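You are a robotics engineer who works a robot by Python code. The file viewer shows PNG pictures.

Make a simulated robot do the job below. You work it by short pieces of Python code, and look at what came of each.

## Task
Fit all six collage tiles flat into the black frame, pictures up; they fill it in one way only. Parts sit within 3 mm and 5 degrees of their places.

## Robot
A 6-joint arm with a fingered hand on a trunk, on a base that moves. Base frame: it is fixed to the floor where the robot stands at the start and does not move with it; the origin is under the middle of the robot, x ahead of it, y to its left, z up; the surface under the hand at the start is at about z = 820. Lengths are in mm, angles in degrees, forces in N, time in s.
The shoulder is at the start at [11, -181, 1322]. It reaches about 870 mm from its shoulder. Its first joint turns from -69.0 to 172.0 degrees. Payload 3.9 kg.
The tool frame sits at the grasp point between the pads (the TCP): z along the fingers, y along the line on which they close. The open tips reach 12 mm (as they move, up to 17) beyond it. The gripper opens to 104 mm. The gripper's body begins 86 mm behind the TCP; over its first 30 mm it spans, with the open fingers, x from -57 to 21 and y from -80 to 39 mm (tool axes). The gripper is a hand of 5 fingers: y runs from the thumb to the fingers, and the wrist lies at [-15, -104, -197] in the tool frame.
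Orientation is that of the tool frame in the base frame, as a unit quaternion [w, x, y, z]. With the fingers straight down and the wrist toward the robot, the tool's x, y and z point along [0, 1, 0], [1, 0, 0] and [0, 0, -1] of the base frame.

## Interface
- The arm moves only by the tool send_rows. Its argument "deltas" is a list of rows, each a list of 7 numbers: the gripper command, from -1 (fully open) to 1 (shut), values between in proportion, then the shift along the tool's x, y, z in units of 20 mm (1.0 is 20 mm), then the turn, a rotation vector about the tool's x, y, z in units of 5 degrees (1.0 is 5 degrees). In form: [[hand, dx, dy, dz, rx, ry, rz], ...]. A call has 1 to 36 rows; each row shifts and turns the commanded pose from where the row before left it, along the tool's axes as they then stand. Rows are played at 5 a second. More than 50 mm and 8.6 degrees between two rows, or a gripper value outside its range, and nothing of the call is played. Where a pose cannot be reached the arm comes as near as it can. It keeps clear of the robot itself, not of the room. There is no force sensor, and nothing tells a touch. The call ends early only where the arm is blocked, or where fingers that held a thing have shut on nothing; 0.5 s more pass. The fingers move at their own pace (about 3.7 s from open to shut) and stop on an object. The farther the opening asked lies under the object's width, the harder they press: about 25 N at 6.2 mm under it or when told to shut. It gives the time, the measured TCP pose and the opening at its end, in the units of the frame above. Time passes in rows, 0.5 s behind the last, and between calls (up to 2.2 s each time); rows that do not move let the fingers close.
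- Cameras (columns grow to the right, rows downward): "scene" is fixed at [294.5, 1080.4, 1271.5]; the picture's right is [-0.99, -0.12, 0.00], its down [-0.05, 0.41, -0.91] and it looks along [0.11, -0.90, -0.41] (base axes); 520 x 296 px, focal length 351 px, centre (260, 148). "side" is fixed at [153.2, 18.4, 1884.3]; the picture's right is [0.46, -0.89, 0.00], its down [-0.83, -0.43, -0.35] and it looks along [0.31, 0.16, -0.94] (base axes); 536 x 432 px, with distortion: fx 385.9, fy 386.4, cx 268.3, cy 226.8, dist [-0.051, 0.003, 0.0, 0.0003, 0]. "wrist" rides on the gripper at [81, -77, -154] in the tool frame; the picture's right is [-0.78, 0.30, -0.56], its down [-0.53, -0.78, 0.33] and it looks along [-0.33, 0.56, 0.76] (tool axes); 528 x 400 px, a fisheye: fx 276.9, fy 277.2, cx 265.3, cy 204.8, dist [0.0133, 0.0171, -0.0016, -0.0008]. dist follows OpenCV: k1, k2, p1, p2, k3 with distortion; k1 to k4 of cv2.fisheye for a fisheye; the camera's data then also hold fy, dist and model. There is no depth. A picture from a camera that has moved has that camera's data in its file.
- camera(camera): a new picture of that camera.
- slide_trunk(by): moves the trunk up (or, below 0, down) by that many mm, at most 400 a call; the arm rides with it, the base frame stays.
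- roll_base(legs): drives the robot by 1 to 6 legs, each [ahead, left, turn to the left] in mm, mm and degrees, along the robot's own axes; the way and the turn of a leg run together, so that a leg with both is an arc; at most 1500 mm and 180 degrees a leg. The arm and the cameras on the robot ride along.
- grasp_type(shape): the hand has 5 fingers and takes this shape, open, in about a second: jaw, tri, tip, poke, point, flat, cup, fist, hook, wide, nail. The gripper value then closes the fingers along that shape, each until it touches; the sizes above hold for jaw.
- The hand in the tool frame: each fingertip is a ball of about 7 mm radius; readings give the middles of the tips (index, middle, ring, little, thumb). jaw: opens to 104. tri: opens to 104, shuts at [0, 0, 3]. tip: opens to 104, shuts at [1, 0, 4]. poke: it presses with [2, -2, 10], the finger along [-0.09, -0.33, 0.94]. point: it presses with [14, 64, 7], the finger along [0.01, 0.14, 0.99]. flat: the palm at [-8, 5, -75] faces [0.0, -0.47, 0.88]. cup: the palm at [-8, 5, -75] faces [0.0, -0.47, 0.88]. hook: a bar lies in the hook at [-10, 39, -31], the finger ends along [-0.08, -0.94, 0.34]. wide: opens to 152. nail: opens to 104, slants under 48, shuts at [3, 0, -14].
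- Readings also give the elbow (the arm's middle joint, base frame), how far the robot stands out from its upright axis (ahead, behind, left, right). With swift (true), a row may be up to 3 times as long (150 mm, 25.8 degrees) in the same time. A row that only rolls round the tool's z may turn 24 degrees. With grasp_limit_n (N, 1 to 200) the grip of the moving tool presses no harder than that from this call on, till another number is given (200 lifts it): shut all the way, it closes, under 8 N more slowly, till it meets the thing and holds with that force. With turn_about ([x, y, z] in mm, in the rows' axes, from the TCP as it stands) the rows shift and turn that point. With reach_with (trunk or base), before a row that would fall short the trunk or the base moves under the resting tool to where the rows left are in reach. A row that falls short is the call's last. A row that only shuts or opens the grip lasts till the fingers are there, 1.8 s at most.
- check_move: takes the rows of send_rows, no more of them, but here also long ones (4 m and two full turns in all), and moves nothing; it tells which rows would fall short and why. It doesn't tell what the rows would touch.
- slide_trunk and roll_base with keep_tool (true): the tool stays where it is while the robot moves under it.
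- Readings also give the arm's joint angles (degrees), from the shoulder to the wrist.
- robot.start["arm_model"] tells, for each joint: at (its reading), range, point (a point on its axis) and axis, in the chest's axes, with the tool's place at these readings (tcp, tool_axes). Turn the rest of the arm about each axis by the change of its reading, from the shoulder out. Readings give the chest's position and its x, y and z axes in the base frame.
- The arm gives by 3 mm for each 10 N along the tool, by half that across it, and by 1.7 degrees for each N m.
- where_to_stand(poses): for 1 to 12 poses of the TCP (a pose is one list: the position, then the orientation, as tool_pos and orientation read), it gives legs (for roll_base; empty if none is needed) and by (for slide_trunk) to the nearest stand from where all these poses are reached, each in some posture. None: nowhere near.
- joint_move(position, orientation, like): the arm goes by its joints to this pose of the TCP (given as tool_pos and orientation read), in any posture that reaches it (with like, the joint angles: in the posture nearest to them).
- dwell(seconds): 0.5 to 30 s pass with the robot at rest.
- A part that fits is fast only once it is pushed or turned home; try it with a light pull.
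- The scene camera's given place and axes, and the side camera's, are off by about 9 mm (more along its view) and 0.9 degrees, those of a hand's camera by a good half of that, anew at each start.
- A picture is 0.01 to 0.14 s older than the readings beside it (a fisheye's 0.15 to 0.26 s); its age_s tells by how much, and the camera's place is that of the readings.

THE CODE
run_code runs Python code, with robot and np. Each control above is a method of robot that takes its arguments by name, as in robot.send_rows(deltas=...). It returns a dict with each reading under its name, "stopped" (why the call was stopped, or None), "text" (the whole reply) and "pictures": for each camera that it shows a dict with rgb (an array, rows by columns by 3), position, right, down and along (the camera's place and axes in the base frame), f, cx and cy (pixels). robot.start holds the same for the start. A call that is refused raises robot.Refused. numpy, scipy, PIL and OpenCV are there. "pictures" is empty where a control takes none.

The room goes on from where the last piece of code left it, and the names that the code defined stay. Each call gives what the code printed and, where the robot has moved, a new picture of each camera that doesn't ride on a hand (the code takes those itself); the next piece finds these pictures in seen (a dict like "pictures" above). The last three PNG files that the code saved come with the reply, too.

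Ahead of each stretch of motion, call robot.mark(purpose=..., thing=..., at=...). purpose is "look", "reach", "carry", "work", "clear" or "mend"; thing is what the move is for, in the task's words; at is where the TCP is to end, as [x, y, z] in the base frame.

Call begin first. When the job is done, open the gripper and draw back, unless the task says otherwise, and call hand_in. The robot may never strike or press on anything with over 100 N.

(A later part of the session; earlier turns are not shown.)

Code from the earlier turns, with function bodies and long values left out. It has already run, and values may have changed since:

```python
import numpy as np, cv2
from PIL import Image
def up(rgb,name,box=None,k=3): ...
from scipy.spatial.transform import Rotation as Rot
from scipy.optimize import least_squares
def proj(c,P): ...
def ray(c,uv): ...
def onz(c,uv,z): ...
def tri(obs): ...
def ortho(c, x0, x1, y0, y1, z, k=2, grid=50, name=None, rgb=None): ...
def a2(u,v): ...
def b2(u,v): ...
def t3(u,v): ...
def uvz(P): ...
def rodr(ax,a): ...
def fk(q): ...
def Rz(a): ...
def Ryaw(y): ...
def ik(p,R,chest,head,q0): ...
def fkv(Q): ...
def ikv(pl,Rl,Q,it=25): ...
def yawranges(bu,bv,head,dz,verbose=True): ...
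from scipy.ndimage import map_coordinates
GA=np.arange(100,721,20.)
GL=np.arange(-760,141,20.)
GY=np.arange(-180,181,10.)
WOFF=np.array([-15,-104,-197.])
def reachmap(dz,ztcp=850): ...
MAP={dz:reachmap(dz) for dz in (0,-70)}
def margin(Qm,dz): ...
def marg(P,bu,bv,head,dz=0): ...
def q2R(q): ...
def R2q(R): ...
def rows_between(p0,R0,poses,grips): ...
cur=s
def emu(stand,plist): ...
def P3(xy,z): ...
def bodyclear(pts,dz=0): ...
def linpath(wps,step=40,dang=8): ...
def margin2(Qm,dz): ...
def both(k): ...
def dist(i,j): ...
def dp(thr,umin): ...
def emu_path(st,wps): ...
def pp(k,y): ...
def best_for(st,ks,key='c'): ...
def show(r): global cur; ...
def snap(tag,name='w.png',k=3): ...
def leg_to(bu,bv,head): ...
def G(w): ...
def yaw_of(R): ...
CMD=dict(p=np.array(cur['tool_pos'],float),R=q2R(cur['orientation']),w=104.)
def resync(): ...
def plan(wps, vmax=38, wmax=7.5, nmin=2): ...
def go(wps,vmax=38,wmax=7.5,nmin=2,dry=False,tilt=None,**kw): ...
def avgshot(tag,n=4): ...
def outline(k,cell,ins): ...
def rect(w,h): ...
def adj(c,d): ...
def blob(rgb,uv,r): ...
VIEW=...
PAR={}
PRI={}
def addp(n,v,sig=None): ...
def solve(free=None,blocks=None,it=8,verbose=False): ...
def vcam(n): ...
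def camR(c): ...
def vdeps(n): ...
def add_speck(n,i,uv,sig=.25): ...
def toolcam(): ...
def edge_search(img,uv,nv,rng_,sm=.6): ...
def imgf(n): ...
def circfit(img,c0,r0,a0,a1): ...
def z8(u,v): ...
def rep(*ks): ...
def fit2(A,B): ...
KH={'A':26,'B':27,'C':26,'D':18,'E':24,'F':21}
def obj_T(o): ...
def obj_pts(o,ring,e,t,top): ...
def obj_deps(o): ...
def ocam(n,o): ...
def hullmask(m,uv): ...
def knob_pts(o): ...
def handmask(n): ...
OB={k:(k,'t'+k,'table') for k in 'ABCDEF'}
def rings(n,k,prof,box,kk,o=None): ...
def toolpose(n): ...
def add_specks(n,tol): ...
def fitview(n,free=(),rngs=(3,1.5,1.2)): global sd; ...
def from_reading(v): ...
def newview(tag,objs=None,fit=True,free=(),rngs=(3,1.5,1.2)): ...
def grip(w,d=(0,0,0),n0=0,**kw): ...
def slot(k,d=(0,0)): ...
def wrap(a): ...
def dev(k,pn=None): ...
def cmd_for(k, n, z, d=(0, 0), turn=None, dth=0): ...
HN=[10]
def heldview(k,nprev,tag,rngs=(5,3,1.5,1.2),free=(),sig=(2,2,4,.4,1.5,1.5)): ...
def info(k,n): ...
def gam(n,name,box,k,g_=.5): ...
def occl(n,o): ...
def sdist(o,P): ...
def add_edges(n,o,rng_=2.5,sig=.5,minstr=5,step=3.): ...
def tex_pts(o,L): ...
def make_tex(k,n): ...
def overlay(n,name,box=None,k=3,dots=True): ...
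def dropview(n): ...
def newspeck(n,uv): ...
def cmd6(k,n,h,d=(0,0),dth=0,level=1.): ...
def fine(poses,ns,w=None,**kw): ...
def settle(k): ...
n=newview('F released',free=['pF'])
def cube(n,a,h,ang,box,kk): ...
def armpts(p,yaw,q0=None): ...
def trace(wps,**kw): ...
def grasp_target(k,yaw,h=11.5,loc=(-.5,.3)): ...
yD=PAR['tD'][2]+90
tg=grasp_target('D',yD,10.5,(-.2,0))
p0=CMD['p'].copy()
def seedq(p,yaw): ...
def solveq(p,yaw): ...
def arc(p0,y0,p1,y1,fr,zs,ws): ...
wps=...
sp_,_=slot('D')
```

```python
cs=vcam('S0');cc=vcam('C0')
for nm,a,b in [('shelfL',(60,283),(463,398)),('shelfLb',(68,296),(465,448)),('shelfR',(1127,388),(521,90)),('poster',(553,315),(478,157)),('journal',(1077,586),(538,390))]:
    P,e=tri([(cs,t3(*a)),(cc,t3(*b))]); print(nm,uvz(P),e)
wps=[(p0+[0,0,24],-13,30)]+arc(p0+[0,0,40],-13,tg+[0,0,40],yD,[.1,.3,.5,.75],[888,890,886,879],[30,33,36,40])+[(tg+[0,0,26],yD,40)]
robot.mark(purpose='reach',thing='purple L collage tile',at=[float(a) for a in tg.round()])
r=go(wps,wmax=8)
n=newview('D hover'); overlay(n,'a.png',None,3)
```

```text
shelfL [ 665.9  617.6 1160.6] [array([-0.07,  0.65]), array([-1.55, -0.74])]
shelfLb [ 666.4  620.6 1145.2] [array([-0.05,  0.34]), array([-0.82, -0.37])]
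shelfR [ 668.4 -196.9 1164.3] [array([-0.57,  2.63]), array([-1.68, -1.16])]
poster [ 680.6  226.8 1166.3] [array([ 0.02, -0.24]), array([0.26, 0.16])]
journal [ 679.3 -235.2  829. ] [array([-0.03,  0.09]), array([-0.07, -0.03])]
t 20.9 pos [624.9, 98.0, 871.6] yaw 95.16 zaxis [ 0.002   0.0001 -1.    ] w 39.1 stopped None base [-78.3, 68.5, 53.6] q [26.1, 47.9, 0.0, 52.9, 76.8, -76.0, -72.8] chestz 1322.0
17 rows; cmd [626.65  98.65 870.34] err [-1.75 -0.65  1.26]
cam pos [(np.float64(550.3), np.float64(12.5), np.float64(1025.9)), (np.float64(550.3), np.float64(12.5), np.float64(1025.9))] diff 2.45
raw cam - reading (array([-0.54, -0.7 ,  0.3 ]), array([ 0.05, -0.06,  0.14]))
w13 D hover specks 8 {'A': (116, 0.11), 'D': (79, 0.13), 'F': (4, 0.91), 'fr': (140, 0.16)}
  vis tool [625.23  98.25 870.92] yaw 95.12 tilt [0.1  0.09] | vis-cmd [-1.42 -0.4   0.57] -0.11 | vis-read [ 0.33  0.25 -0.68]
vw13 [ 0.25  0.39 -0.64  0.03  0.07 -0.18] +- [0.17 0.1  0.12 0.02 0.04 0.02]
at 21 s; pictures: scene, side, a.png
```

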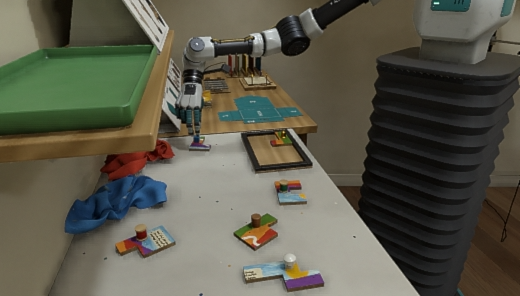

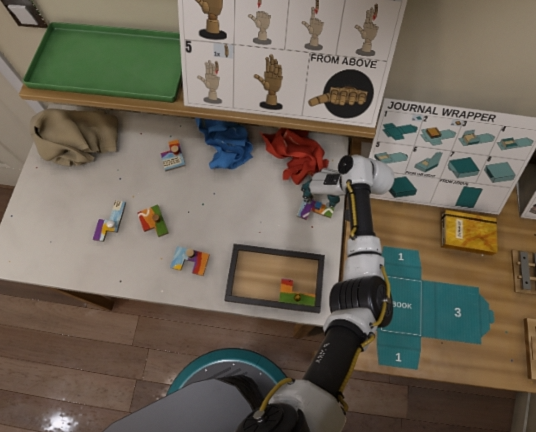

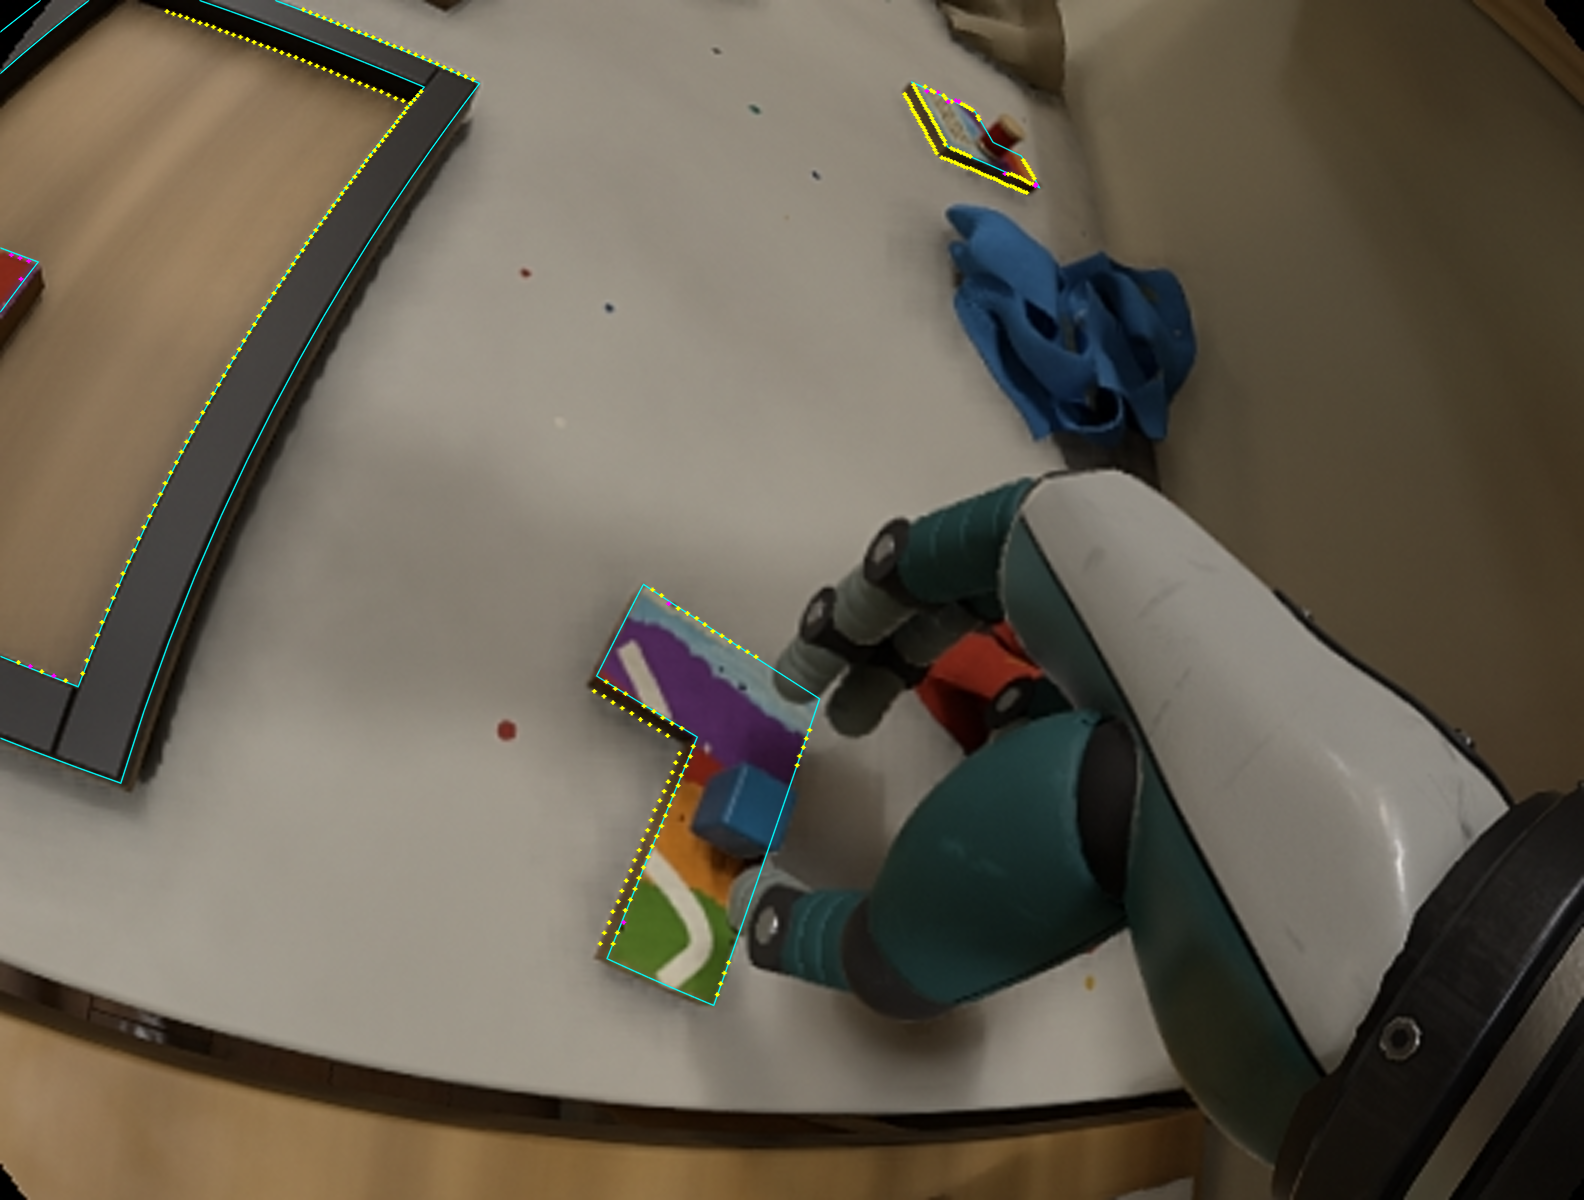

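```python
newspeck(n,t3(1090,983))
sd=solve(it=3); rep('he','zt','th','ins','fin','frim','fh','fb','fr','tD'); print(dev('F'))
KH['D']=20
make_tex('D',n)
def descend(k,n,yaw,h,loc,w):
    p,R=toolpose(n); cp,cR=VIEW[n]['cmd']; tg=grasp_target(k,yaw,h,loc)+(cp-p); y=yaw+wrap(yaw_of(cR)-yaw_of(R))
    return go([(P3(tg,(tg[2]+cp[2])/2),y,(w+CMD['w'])/2),(tg,y,w)],vmax=16)
yD=PAR['tD'][2]+90
r=descend('D',n,yD,10.5,(0,0),30)
n=newview('D at'); p,R=toolpose(n); loc=R.T@(P3(PAR['tD'],PAR['zt'][0]+PAR['th'][0])-p); print('knob in tool',loc.round(2))
def hold(k,nprev):
    HN[0]+=1; nm='h%s%d'%(k,HN[0]); addp(nm,np.r_[PAR['t'+k],PAR['zt'][0],0,0],[3,3,10,.4,1.5,1.5]); OB[k]=(k,nm,'free')
    n=newview('grip '+k,free=[nm],rngs=(6,5,3,1.5,1.2)); info(k,n); return n
if np.abs(loc[:2]).max()<2.5:
    r=grip(0,R@[loc[0],loc[1],loc[2]-14.2],grasp_limit_n=9)
    n=hold('D',n)
overlay(n,'a.png',(150,160,350,370),6)
```

```text
he [-0.24 -3.41  2.32  0.34 -0.37  0.3 ] +- [0.34 0.31 0.46 0.06 0.06 0.07]
zt [821.18] +- [0.47]
th [8.87] +- [0.06]
ins [0.35] +- [0.03]
fin [225.   129.22] +- [0.24 0.14]
frim [16.02] +- [0.04]
fh [15.9] +- [0.14]
fb [6.68] +- [0.15]
fr [382.91 112.72 -70.16] +- [0.33 0.32 0.08]
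tD [627.02  98.23   5.16] +- [0.38 0.4  0.12]
[-0.05 -1.18  0.04]
tex D 232
t 22.2 pos [626.6, 98.5, 846.1] yaw 95.16 zaxis [ 0.002   0.0001 -1.    ] w 31.0 stopped None base [-78.3, 68.5, 53.6] q [31.2, 44.8, 0.0, 42.7, 73.7, -75.0, -79.6] chestz 1322.0
4 rows; cmd [628.58  99.05 843.41] err [-1.98 -0.55  2.69]
cam pos [(np.float64(552.1), np.float64(12.9), np.float64(998.9)), (np.float64(552.1), np.float64(12.9), np.float64(998.9))] diff 6.75
raw cam - reading (array([-0.59, -0.99, -1.38]), array([0.01, 0.04, 0.06]))
w14 D at specks 7 {'A': (111, 0.13), 'D': (72, 0.15), 'fr': (88, 0.1)}
  vis tool [627.56  99.16 845.69] yaw 95.11 tilt [0.09 0.16] | vis-cmd [-1.02  0.11  2.28] -0.14 | vis-read [ 0.96  0.66 -0.41]
vw14 [ 0.77  0.42 -0.63  0.14 -0.01 -0.11] +- [0.19 0.09 0.1  0.02 0.05 0.02]
knob in tool [ 0.65 -0.93 15.64]
t 23.1 pos [626.9, 96.9, 845.2] yaw 95.16 zaxis [ 0.002   0.0001 -1.    ] w 14.1 stopped None base [-78.3, 68.5, 53.6] q [31.5, 44.8, 0.0, 42.1, 73.7, -74.9, -80.1] chestz 1322.0
[[8.6, 11.5, 5.5], [-9.1, 13.5, 4.0], [-24.6, -6.9, -55.6], [-36.3, -8.5, -61.8], [-0.2, -17.7, 2.0]]
cam pos [(np.float64(551.0), np.float64(11.3), np.float64(999.6)), (np.float64(551.0), np.float64(11.3), np.float64(999.6))] diff 14.11
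raw cam - reading (array([-2.17, -0.82,  0.23]), array([-0.01,  0.01,  0.24]))
w15 grip D specks 7 {'A': (113, 0.12), 'D': (71, 0.13), 'fr': (89, 0.07)}
  vis tool [627.34  97.91 843.87] yaw 95.16 tilt [0.09 0.09] | vis-cmd [-0.68 -0.16  1.9 ] -0.09 | vis-read [ 0.44  1.01 -1.33]
vw15 [ 0.12  1.06 -1.46  0.1   0.01 -0.24] +- [0.21 0.13 0.22 0.03 0.06 0.03]
hD16 [627.38  96.58   6.02 821.37   0.21   0.09] +- [0.16 0.19 0.18 0.29 0.27 0.37]
  tile D dev [ 98.17 240.48  76.17] above table 0.19 | in tool [ 0.12 -1.36 22.5 ] yaw -89.14 normal [-0.17 -0.13]
at 23 s; pictures: scene, side, a.png
```

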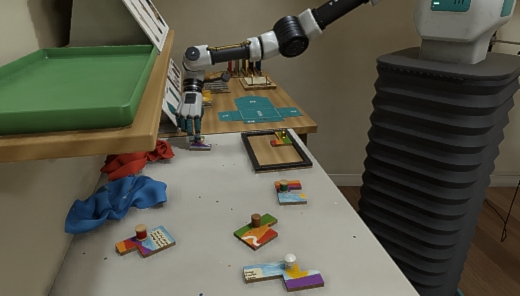

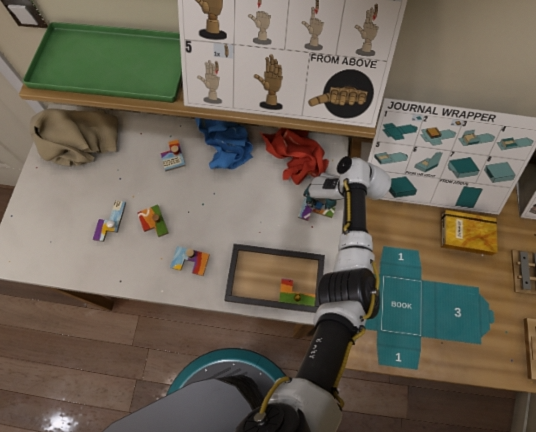

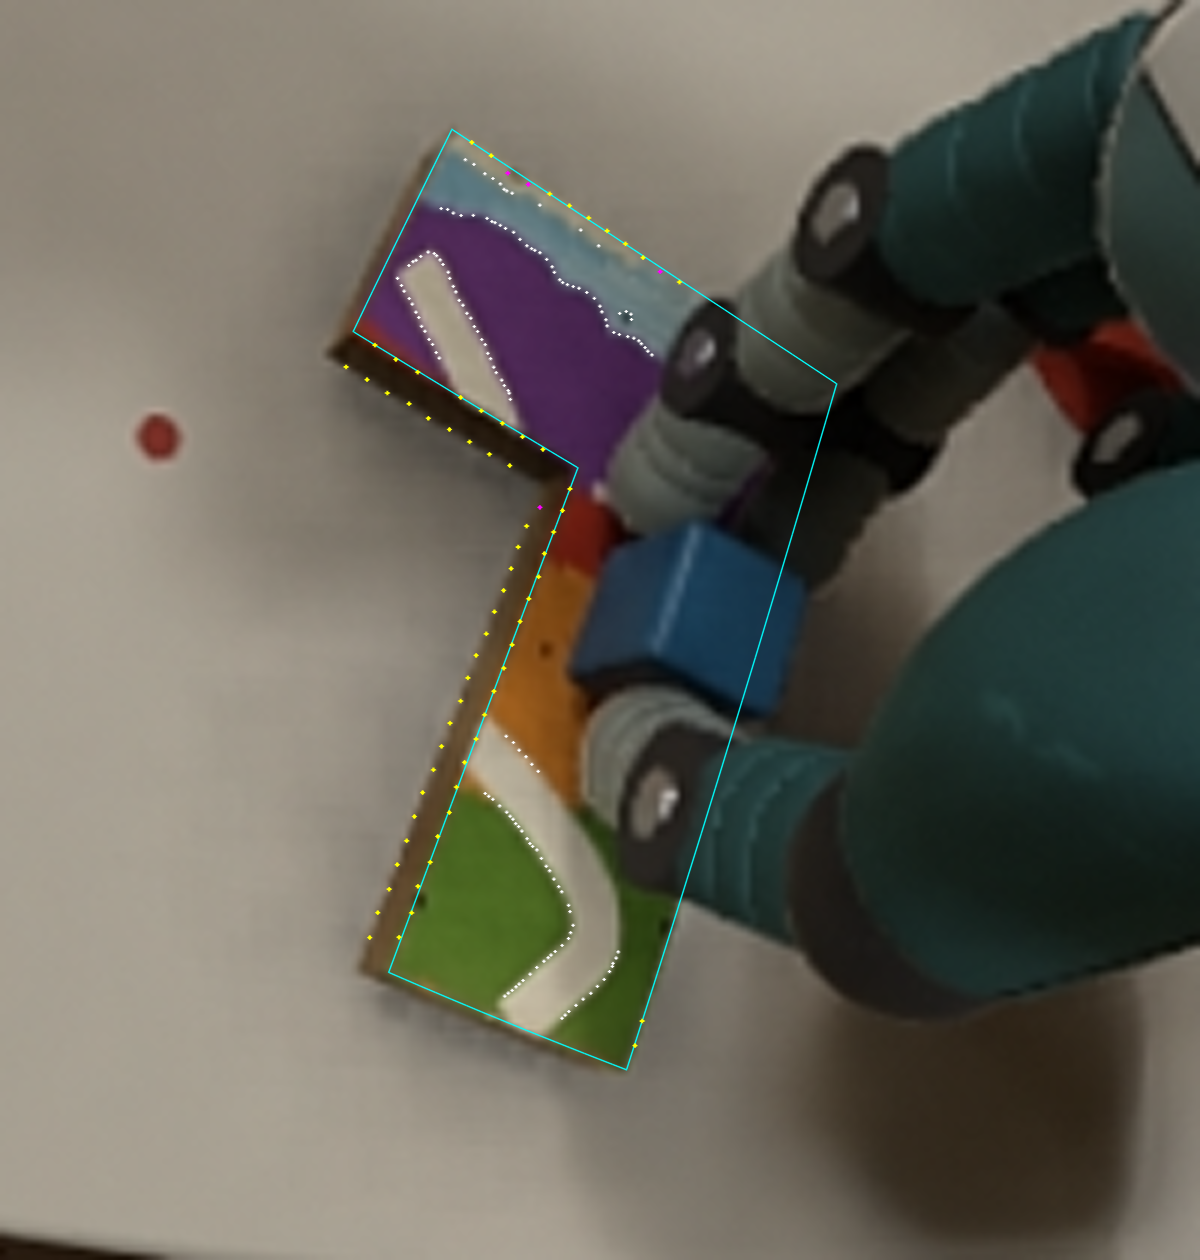

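```python
zt=PAR['zt'][0]
pt,yt=cmd_for('D',n,zt+21,(-2.5,3)); p0=CMD['p'].copy(); y0=yaw_of(CMD['R']); print(pt,yt)
wps=[(p0+[-2,0,14],y0,0)]+arc(p0+[0,0,25],y0,pt,yt,[.2,.5,.8],p0[2]+np.array([28,32,30]),[0,0,0])+[(pt,yt,0)]
trace(wps,vmax=30,wmax=6.5)
robot.mark(purpose='carry',thing='purple L collage tile',at=[float(a) for a in (pt-[0,0,14]).round()])
r=go(wps,vmax=30,wmax=6.5); print(r['fingertips'])
n=heldview('D',n,'D over',rngs=(7,5,3,1.5,1.2),sig=(2,2,6,.5,2,2)); overlay(n,'a.png',(0,0,400,400),4)
```

```text
[371.78452822 111.17925039 862.78035003] 19.078974555302366
[627.  98. 853.  95.   0.] [ 32.  45.   0.  42.  74. -76. -80.] 0.0 elbow [ 314. -165. 1140.] wrist [ 613. -221. 1050.] fore [ 626. -170. 1086.]
[619. 113. 864.  91.   0.] [ 24.  46.   0.  55.  75. -72. -68.] 0.0 elbow [ 294. -185. 1126.] wrist [ 604. -204. 1062.] fore [ 607. -151. 1096.]
[612. 134. 868.  85.   0.] [ 20.  46.   0.  64.  72. -68. -56.] 0.0 elbow [ 280. -192. 1114.] wrist [ 592. -178. 1065.] fore [ 589. -124. 1096.]
[602. 150. 870.  79.   0.] [ 16.  45.   0.  72.  67. -64. -43.] 0.0 elbow [ 266. -197. 1104.] wrist [ 578. -156. 1067.] fore [ 567. -100. 1093.]
[586. 163. 872.  73.   0.] [ 11.  44.   0.  80.  61. -60. -30.] 0.0 elbow [ 249. -203. 1093.] wrist [ 556. -134. 1069.] fore [ 539.  -77. 1089.]
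[565. 174. 873.  67.   0.] [  6.  42.   0.  87.  52. -59. -17.] 0.0 elbow [ 231. -207. 1081.] wrist [ 531. -111. 1070.] fore [ 508.  -54. 1082.]
[543. 180. 874.  60.   0.] [  2.  40.   0.  94.  43. -58.  -5.] 0.0 elbow [ 212. -208. 1069.] wrist [ 503.  -90. 1071.] fore [ 475.  -34. 1075.]
[520. 181. 874.  54.   0.] [ -2.  37.   0. 100.  34. -59.   6.] 0.0 elbow [ 191. -210. 1059.] wrist [ 474.  -74. 1071.] fore [ 443.  -20. 1068.]
[495. 176. 874.  48.   0.] [ -6.  35.   0. 105.  25. -61.  17.] 0.0 elbow [ 167. -212. 1050.] wrist [ 441.  -62. 1071.] fore [ 409.   -8. 1062.]
[468. 168. 873.  42.   0.] [-10.  32.   0. 111.  16. -63.  25.] 0.0 elbow [ 141. -212. 1041.] wrist [ 407.  -51. 1070.] fore [ 374.    1. 1056.]
[442. 158. 872.  36.   0.] [-14.  28.   0. 115.   8. -66.  32.] 0.0 elbow [ 112. -207. 1031.] wrist [ 373.  -41. 1069.] fore [ 341.   10. 1051.]
[416. 146. 870.  30.   0.] [-17.  23.   0. 119.   1. -69.  38.] 0.0 elbow [  82. -200. 1024.] wrist [ 341.  -34. 1068.] fore [ 311.   17. 1047.]
[393. 130. 867.  24.   0.] [-21.  20.   0. 122.  -6. -70.  42.] 0.0 elbow [  51. -196. 1021.] wrist [ 311.  -32. 1064.] fore [ 282.   19. 1041.]
[379. 117. 864.  21.   0.] [-24.  17.   0. 123. -10. -71.  45.] 0.0 elbow [  31. -194. 1022.] wrist [ 292.  -32. 1061.] fore [ 265.   18. 1037.]
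[372. 111. 863.  19.   0.] [-25.  16.   0. 124. -11. -71.  47.] 0.0 elbow [  21. -194. 1023.] wrist [ 283.  -33. 1060.] fore [ 256.   18. 1034.]
t 26.8 pos [369.3, 108.2, 867.4] yaw 19.22 zaxis [ 0.0033 -0.0023 -1.    ] w 12.6 stopped None base [-78.3, 68.5, 53.6] q [-25.3, 15.4, 0.0, 125.2, -12.2, -71.9, 45.6] chestz 1321.2
15 rows; cmd [371.78 111.18 862.78] err [-2.48 -2.98  4.62]
[[8.8, 10.7, 5.1], [-9.6, 12.0, 3.8], [-25.0, -5.3, -65.0], [-37.1, -6.6, -70.7], [-0.3, -16.7, 1.9]]
cam pos [(np.float64(267.7), np.float64(159.1), np.float64(1020.4)), (np.float64(267.7), np.float64(159.1), np.float64(1020.4))] diff 9.61
raw cam - reading (array([-0.86, -0.41, -0.66]), array([-0.06, -0.08,  0.15]))
w16 D over specks 6 {'C': (94, 0.16), 'D': (51, 0.43), 'F': (8, 0.09), 'fr': (224, 0.09)}
  vis tool [367.61 109.13 866.6 ] yaw 19.25 tilt [0.15 0.02] | vis-cmd [-4.18 -2.05  3.81] 0.17 | vis-read [-1.69  0.93 -0.8 ]
vw16 [-1.27  0.57 -0.41  0.21  0.12 -0.12] +- [0.16 0.15 0.13 0.03 0.05 0.02]
hD17 [366.65 108.58 -65.16 845.33   7.06  -4.25] +- [0.23 0.13 0.29 0.33 0.59 0.47]
  tile D dev [-1.62 -0.7   4.99] above table 24.15 | in tool [-0.2  -1.14 21.26] yaw -84.41 normal [-5.27 -6.17]
at 27 s; pictures: scene, side, a.png
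```

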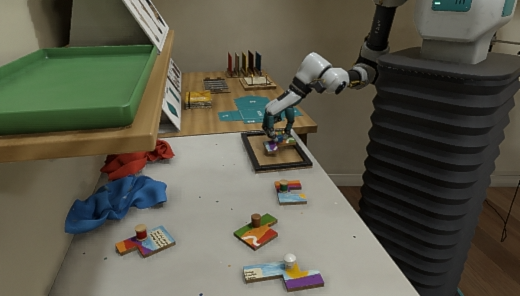

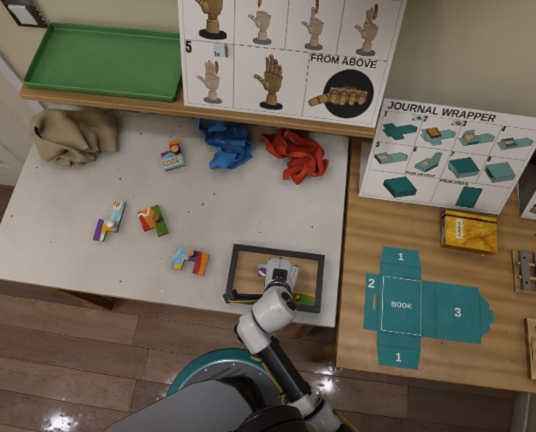

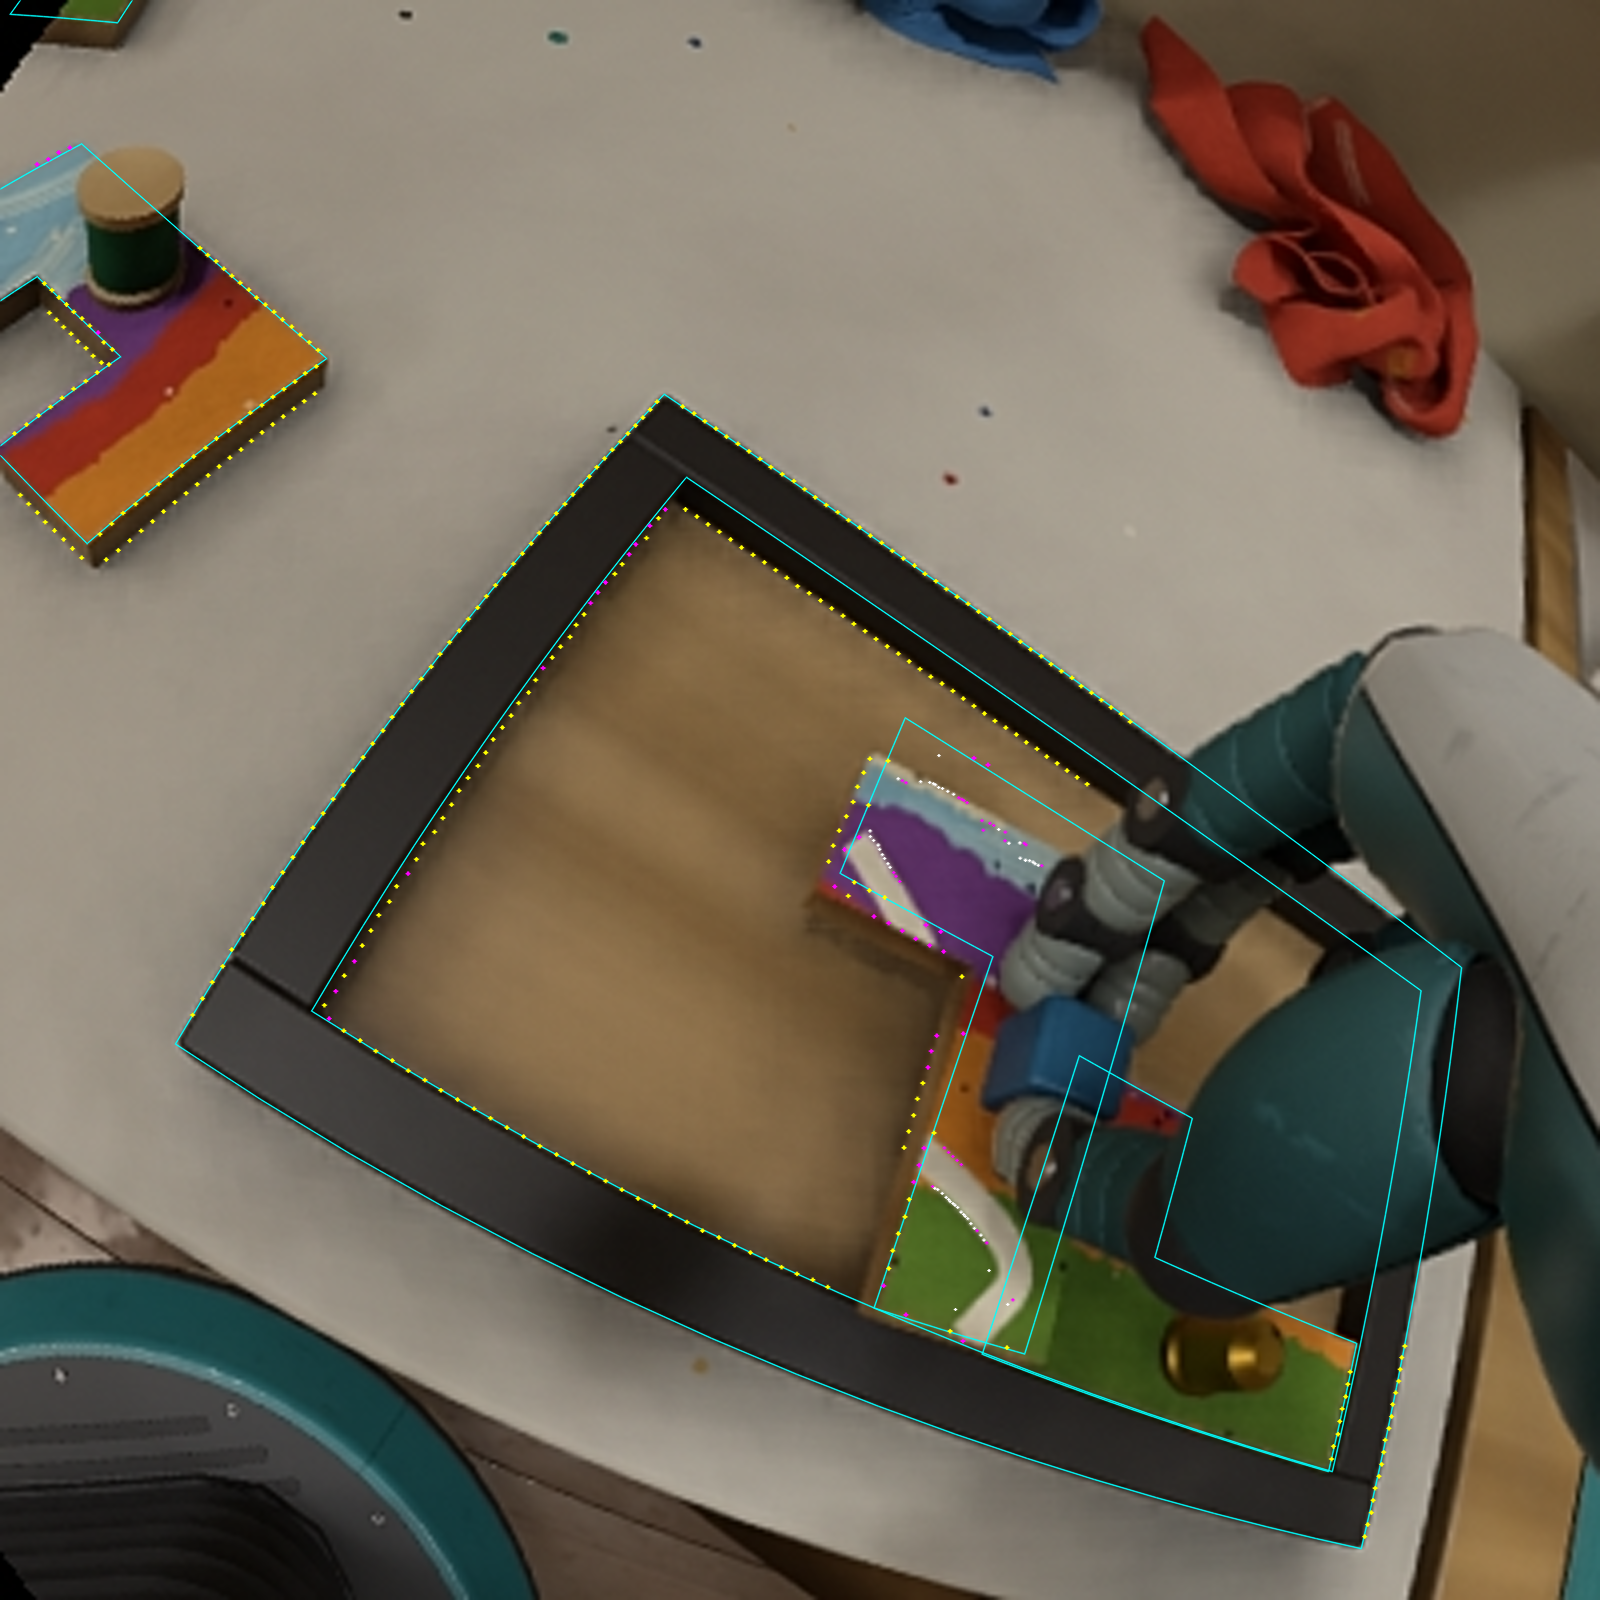

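```python
TPL={}
def make_tpl(k,n):
    o=[o for o in VIEW[n]['objs'] if o[0]==k][0]; c=vcam(n); m=occl(n,o); O=outline(k,32,.4)[0]
    X,Y=np.meshgrid(np.arange(O[:,0].min(),O[:,0].max(),1.5),np.arange(O[:,1].min(),O[:,1].max(),1.5)); L=np.c_[X.ravel(),Y.ravel()]
    L=L[sdist(o,tex_pts(o,L))>.8]; uv=proj(c,tex_pts(o,L)); ok=(uv[:,0]>2)&(uv[:,0]<525)&(uv[:,1]>2)&(uv[:,1]<397); L=L[ok];uv=uv[ok]
    ok=m[uv[:,1].round().astype(int),uv[:,0].round().astype(int)]==0; TPL[k]=(L[ok],samp(cv2.GaussianBlur(imgf(n),(0,0),1.),uv[ok]))
def samp(im,uv): return np.stack([map_coordinates(im[...,j],[uv[:,1],uv[:,0]],order=1,mode='nearest') for j in range(3)],1)
def photo_init(n,o,yaws=(-12,-8,-4,0,4,8,12)):
    k,pn=o[:2]; L,col=TPL[k]; c=vcam(n); m=occl(n,o); uv=proj(c,tex_pts(o,L)).clip(0,[527,399]); ok=m[uv[:,1].round().astype(int),uv[:,0].round().astype(int)]==0; L=L[ok];col=col[ok]
    x0=PAR[pn].copy(); sg=np.array([3,3,10,1,3,3.])[:len(x0)]; ims=[cv2.GaussianBlur(imgf(n),(0,0),s_) for s_ in (2.5,1.)]; best=None
    def f(dx,im):
        PAR[pn][:]=x0+dx; a=samp(im,proj(c,tex_pts(o,L))); a=a*(col.mean(0)/a.mean(0)); return np.r_[(a-col).ravel()/25,dx/sg*3]
    for y in yaws:
        dx=np.zeros(len(x0));dx[2]=y
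        for im in ims: r=least_squares(f,dx+1e-3,args=(im,),loss='soft_l1',max_nfev=15,x_scale=1.0,jac='2-point',diff_step=None); dx=r.x
        if best is None or r.cost<best.cost: best=r
    PAR[pn][:]=x0+best.x; print('photo',best.x.round(2),'cost/pt %.3f'%(best.cost/len(L)))
def heldview(k,nprev,tag,rngs=(1.5,1.2),free=(),sig=(3,3,8,.7,4,4),yaws=(-4,0,4)):
    o=[o for o in VIEW[nprev]['objs'] if o[0]==k][0]; p,R=toolpose(nprev); Ro,po=obj_T(o); Rl=R.T@Ro; pl=R.T@(po-p)
    n=newview(tag,fit=False); HN[0]+=1; nm='h%s%d'%(k,HN[0]); OB[k]=(k,nm,'free'); VIEW[n]['objs']=list(OB.values())
    def init():
        p2,R2=toolpose(n); Rn=R2@Rl; pn=p2+R2@pl
        y=np.degrees(np.arctan2(Rn[1,0]-Rn[0,1],Rn[0,0]+Rn[1,1])); tl=np.degrees(Rot.from_matrix(Rn@Rz(-y)).as_rotvec()); addp(nm,[pn[0],pn[1],y,pn[2],tl[0],tl[1]],sig)
    init()
    for rg in (3.5,2):
        add_specks(n,rg+1)
        for o2 in VIEW[n]['objs']:
            if o2[2]=='table': add_edges(n,o2,rg)
        solve(free=['v'+n],it=5)
    init(); photo_init(n,OB[k],yaws)
    fitview(n,[nm]+list(free),rngs); info(k,n); return n
make_tpl('D','w13'); make_tpl('F','w2')
dropview('w16'); del PAR['hD17']
n=heldview('D','w15','D over',yaws=(-12,-8,-4,0,4,8,12)); overlay(n,'a.png',(150,150,400,400),6)
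```

```text
cam pos [(np.float64(267.7), np.float64(159.1), np.float64(1020.4)), (np.float64(267.7), np.float64(159.1), np.float64(1020.4))] diff 7.43
raw cam - reading (array([-0.86, -0.41, -0.66]), array([-0.06, -0.08,  0.15]))
photo [-0.64 -0.42  6.68 -0.09 -0.07  0.04] cost/pt 0.444
w17 D over specks 6 {'C': (94, 0.14), 'D': (43, 0.2), 'F': (8, 0.08), 'fr': (225, 0.09)}
  vis tool [367.6  109.13 866.6 ] yaw 19.25 tilt [0.15 0.02] | vis-cmd [-4.18 -2.05  3.82] 0.17 | vis-read [-1.7   0.93 -0.8 ]
vw17 [-1.28  0.57 -0.4   0.21  0.12 -0.12] +- [0.16 0.15 0.13 0.03 0.05 0.02]
hD18 [365.77 107.36 -64.65 844.6   -2.83  -2.35] +- [0.23 0.16 0.26 0.37 0.57 0.46]
  tile D dev [-0.77 -1.93  5.51] above table 23.42 | in tool [-1.06 -2.37 22.  ] yaw -83.90 normal [ 3.42 -1.13]
at 27 s; pictures: a.png
```

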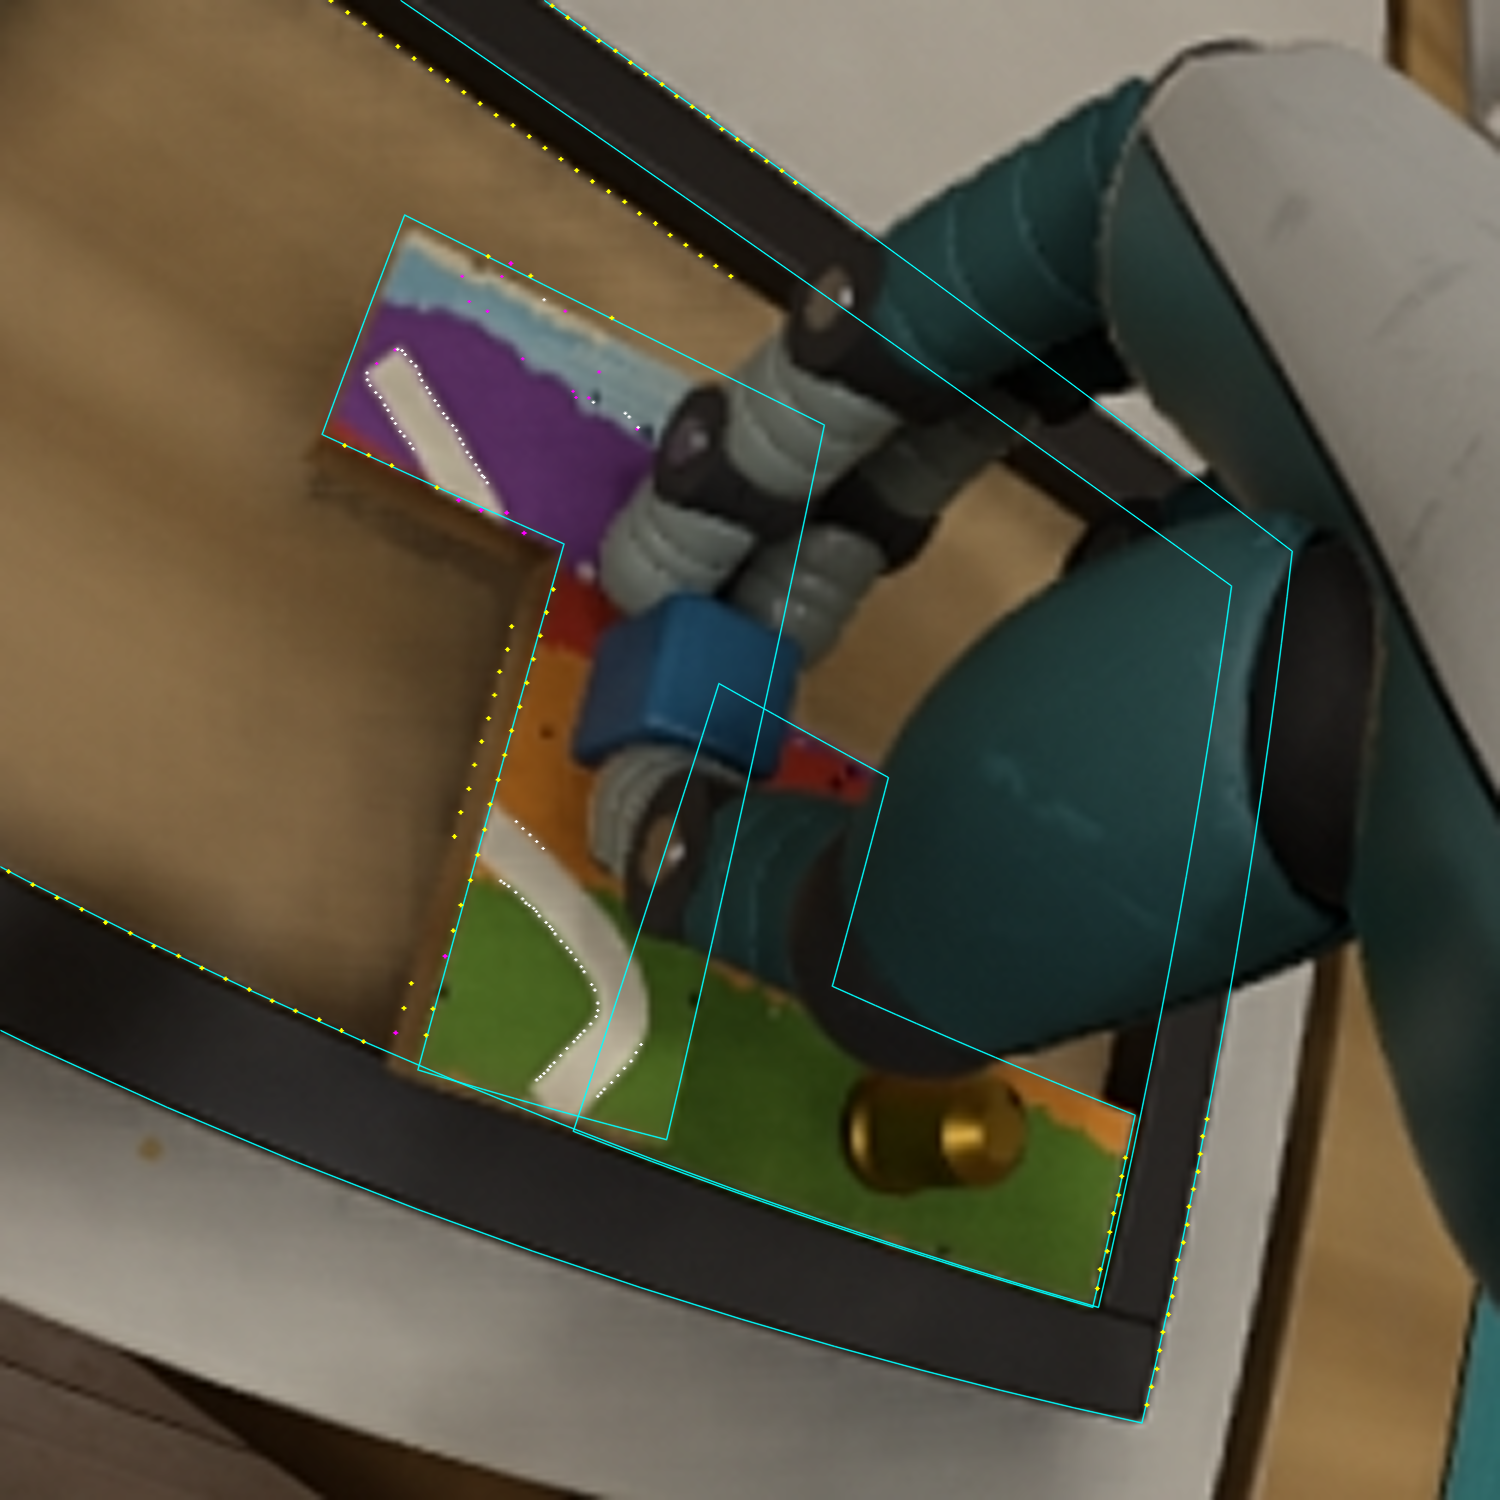

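```python
def photo_init(n,o,yaws=(-8,0,8)):
    k,pn=o[:2]; L,col=TPL[k]; c=vcam(n); m=occl(n,o); uv=proj(c,tex_pts(o,L)).clip(0,[527,399]); ok=m[uv[:,1].round().astype(int),uv[:,0].round().astype(int)]==0; L=L[ok];col=col[ok]
    x0=PAR[pn].copy(); sg=np.array([3,3,10,1,6,6.])[:len(x0)]; ims=[cv2.GaussianBlur(imgf(n),(0,0),s_) for s_ in (3,1.7,1.)]; best=None
    def f(dx,im):
        PAR[pn][:]=x0+dx; a=samp(im,proj(c,tex_pts(o,L))); a=a*(col.mean(0)/a.mean(0)); return np.r_[(a-col).ravel()/20,dx/sg*2]
    for y in yaws:
        dx=np.zeros(len(x0));dx[2]=y
        for im in ims:
            for it in range(8):
                r=f(dx,im); J=np.array([(f(dx+.1*e,im)-r)/.1 for e in np.eye(len(dx))]).T; wv=1/np.sqrt(1+r**2); wv[-len(dx):]=1
                st=-np.linalg.solve(J.T@(J*wv[:,None]),J.T@(r*wv)); dx=dx+st/max(1,np.abs(st).max()/3)
                if np.abs(st).max()<.03: break
        cost=(np.sqrt(1+f(dx,im)**2)-1).sum()
        if best is None or cost<best[0]: best=(cost,dx)
    PAR[pn][:]=x0+best[1]; print('photo',best[1].round(2),'cost/pt %.3f'%(best[0]/len(L)))
PAR['hD18'][:]=PRI['hD18'][0]; PRI['hD18'][1][4:]=8
photo_init(n,OB['D']); fitview(n,['hD18'],(2,1.5,1.2)); info('D',n); overlay(n,'a.png',(150,150,400,400),6)
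```

```text
photo [-1.44 -1.96  3.6  -0.51 -3.64  2.43] cost/pt 0.410
w17 D over specks 6 {'C': (94, 0.14), 'D': (56, 0.15), 'F': (8, 0.09), 'fr': (225, 0.09)}
  vis tool [367.6  109.13 866.61] yaw 19.25 tilt [0.15 0.02] | vis-cmd [-4.18 -2.05  3.83] 0.17 | vis-read [-1.7   0.93 -0.79]
vw17 [-1.27  0.58 -0.39  0.21  0.12 -0.12] +- [0.16 0.15 0.13 0.03 0.05 0.02]
hD18 [364.95 106.83 -66.38 843.85  -3.75   1.42] +- [0.21 0.11 0.19 0.36 0.41 0.3 ]
  tile D dev [-0.55 -2.89  3.78] above table 22.67 | in tool [-1.28 -3.32 22.76] yaw -85.63 normal [3.04 2.72]
at 27 s; pictures: a.png
```

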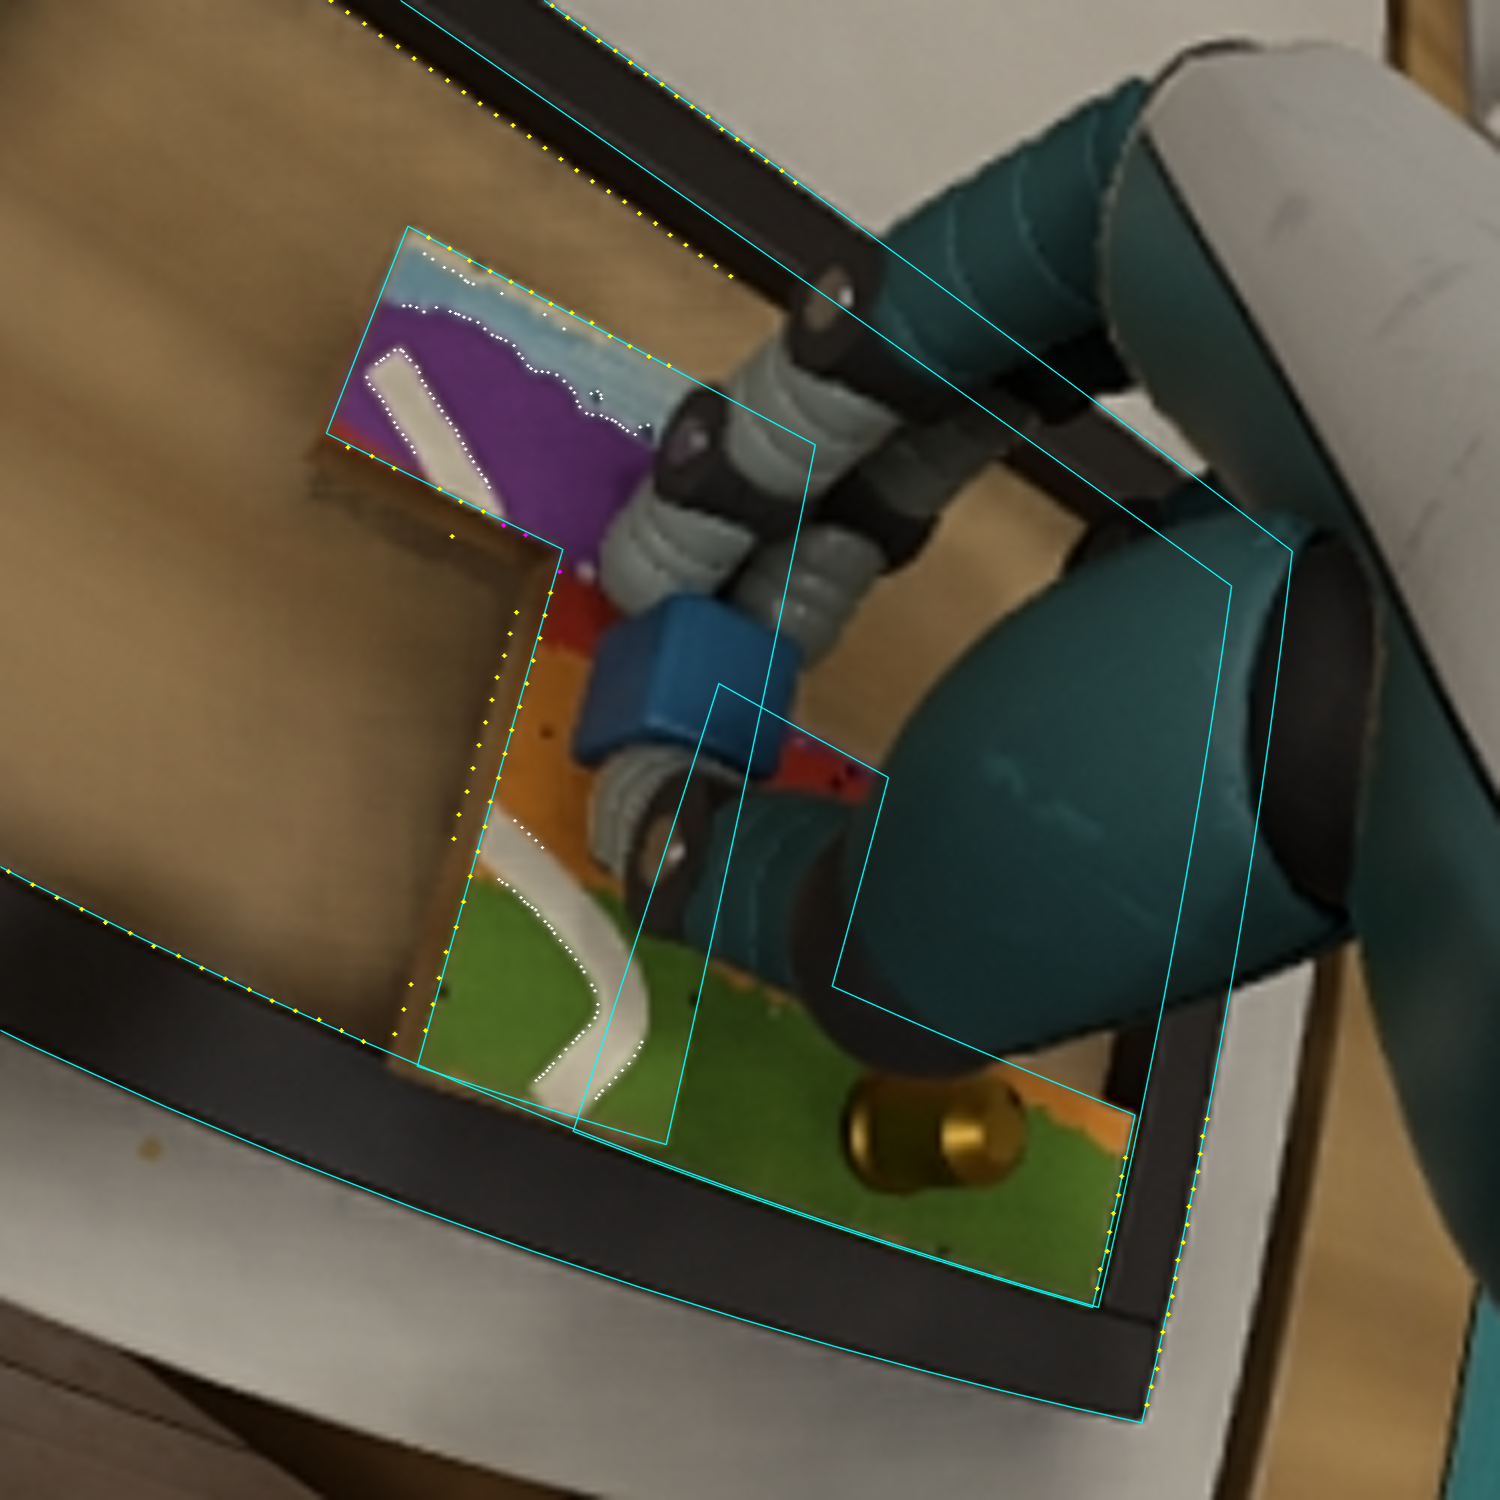

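```python
fb=PAR['fb'][0]
r=fine([cmd6('D',n,21,(-2.5,2)),cmd6('D',n,fb+4,(-2,1.2))],[2,3])
n=heldview('D',n,'D low',rngs=(2,1.5,1.2)); overlay(n,'a.png',(150,150,400,400),6)
```

```text
t 29.0 pos [372.4, 111.0, 853.8] yaw 15.13 zaxis [ 0.0298  0.0653 -0.9974] w 12.6 stopped None base [-78.3, 68.5, 53.6] q [-26.7, 14.5, 0.0, 122.0, -15.4, -65.5, 52.5] chestz 1321.2
[[8.8, 10.7, 5.1], [-9.6, 12.0, 3.8], [-25.0, -5.3, -65.0], [-37.1, -6.6, -70.7], [-0.3, -16.7, 1.9]]
cam pos [(np.float64(272.0), np.float64(157.1), np.float64(1007.8)), (np.float64(272.0), np.float64(157.1), np.float64(1007.8))] diff 3.53
raw cam - reading (array([ 0.27, -1.46, -0.91]), array([0.06, 0.02, 0.06]))
photo [ 0.04 -0.   -0.93 -0.18 -0.43  0.63] cost/pt 0.409
w18 D low specks 7 {'C': (66, 0.15), 'D': (58, 0.13), 'F': (11, 0.12), 'fr': (226, 0.1)}
  vis tool [370.92 110.53 853.58] yaw 15.22 tilt [1.59 3.9 ] | vis-cmd [-3.7  -1.76  2.63] -0.08 | vis-read [-1.48 -0.47 -0.22]
vw18 [-1.18 -0.68  0.04  0.1   0.1  -0.03] +- [0.15 0.13 0.12 0.03 0.04 0.02]
hD19 [368.47 110.09 -71.52 830.81  -0.1    0.36] +- [0.21 0.11 0.19 0.35 0.42 0.3 ]
  tile D dev [-2.42  1.53 -1.36] above table 9.63 | in tool [-1.11 -3.49 22.61] yaw -86.74 normal [3.35 2.93]
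at 29 s; pictures: scene, side, a.png
```

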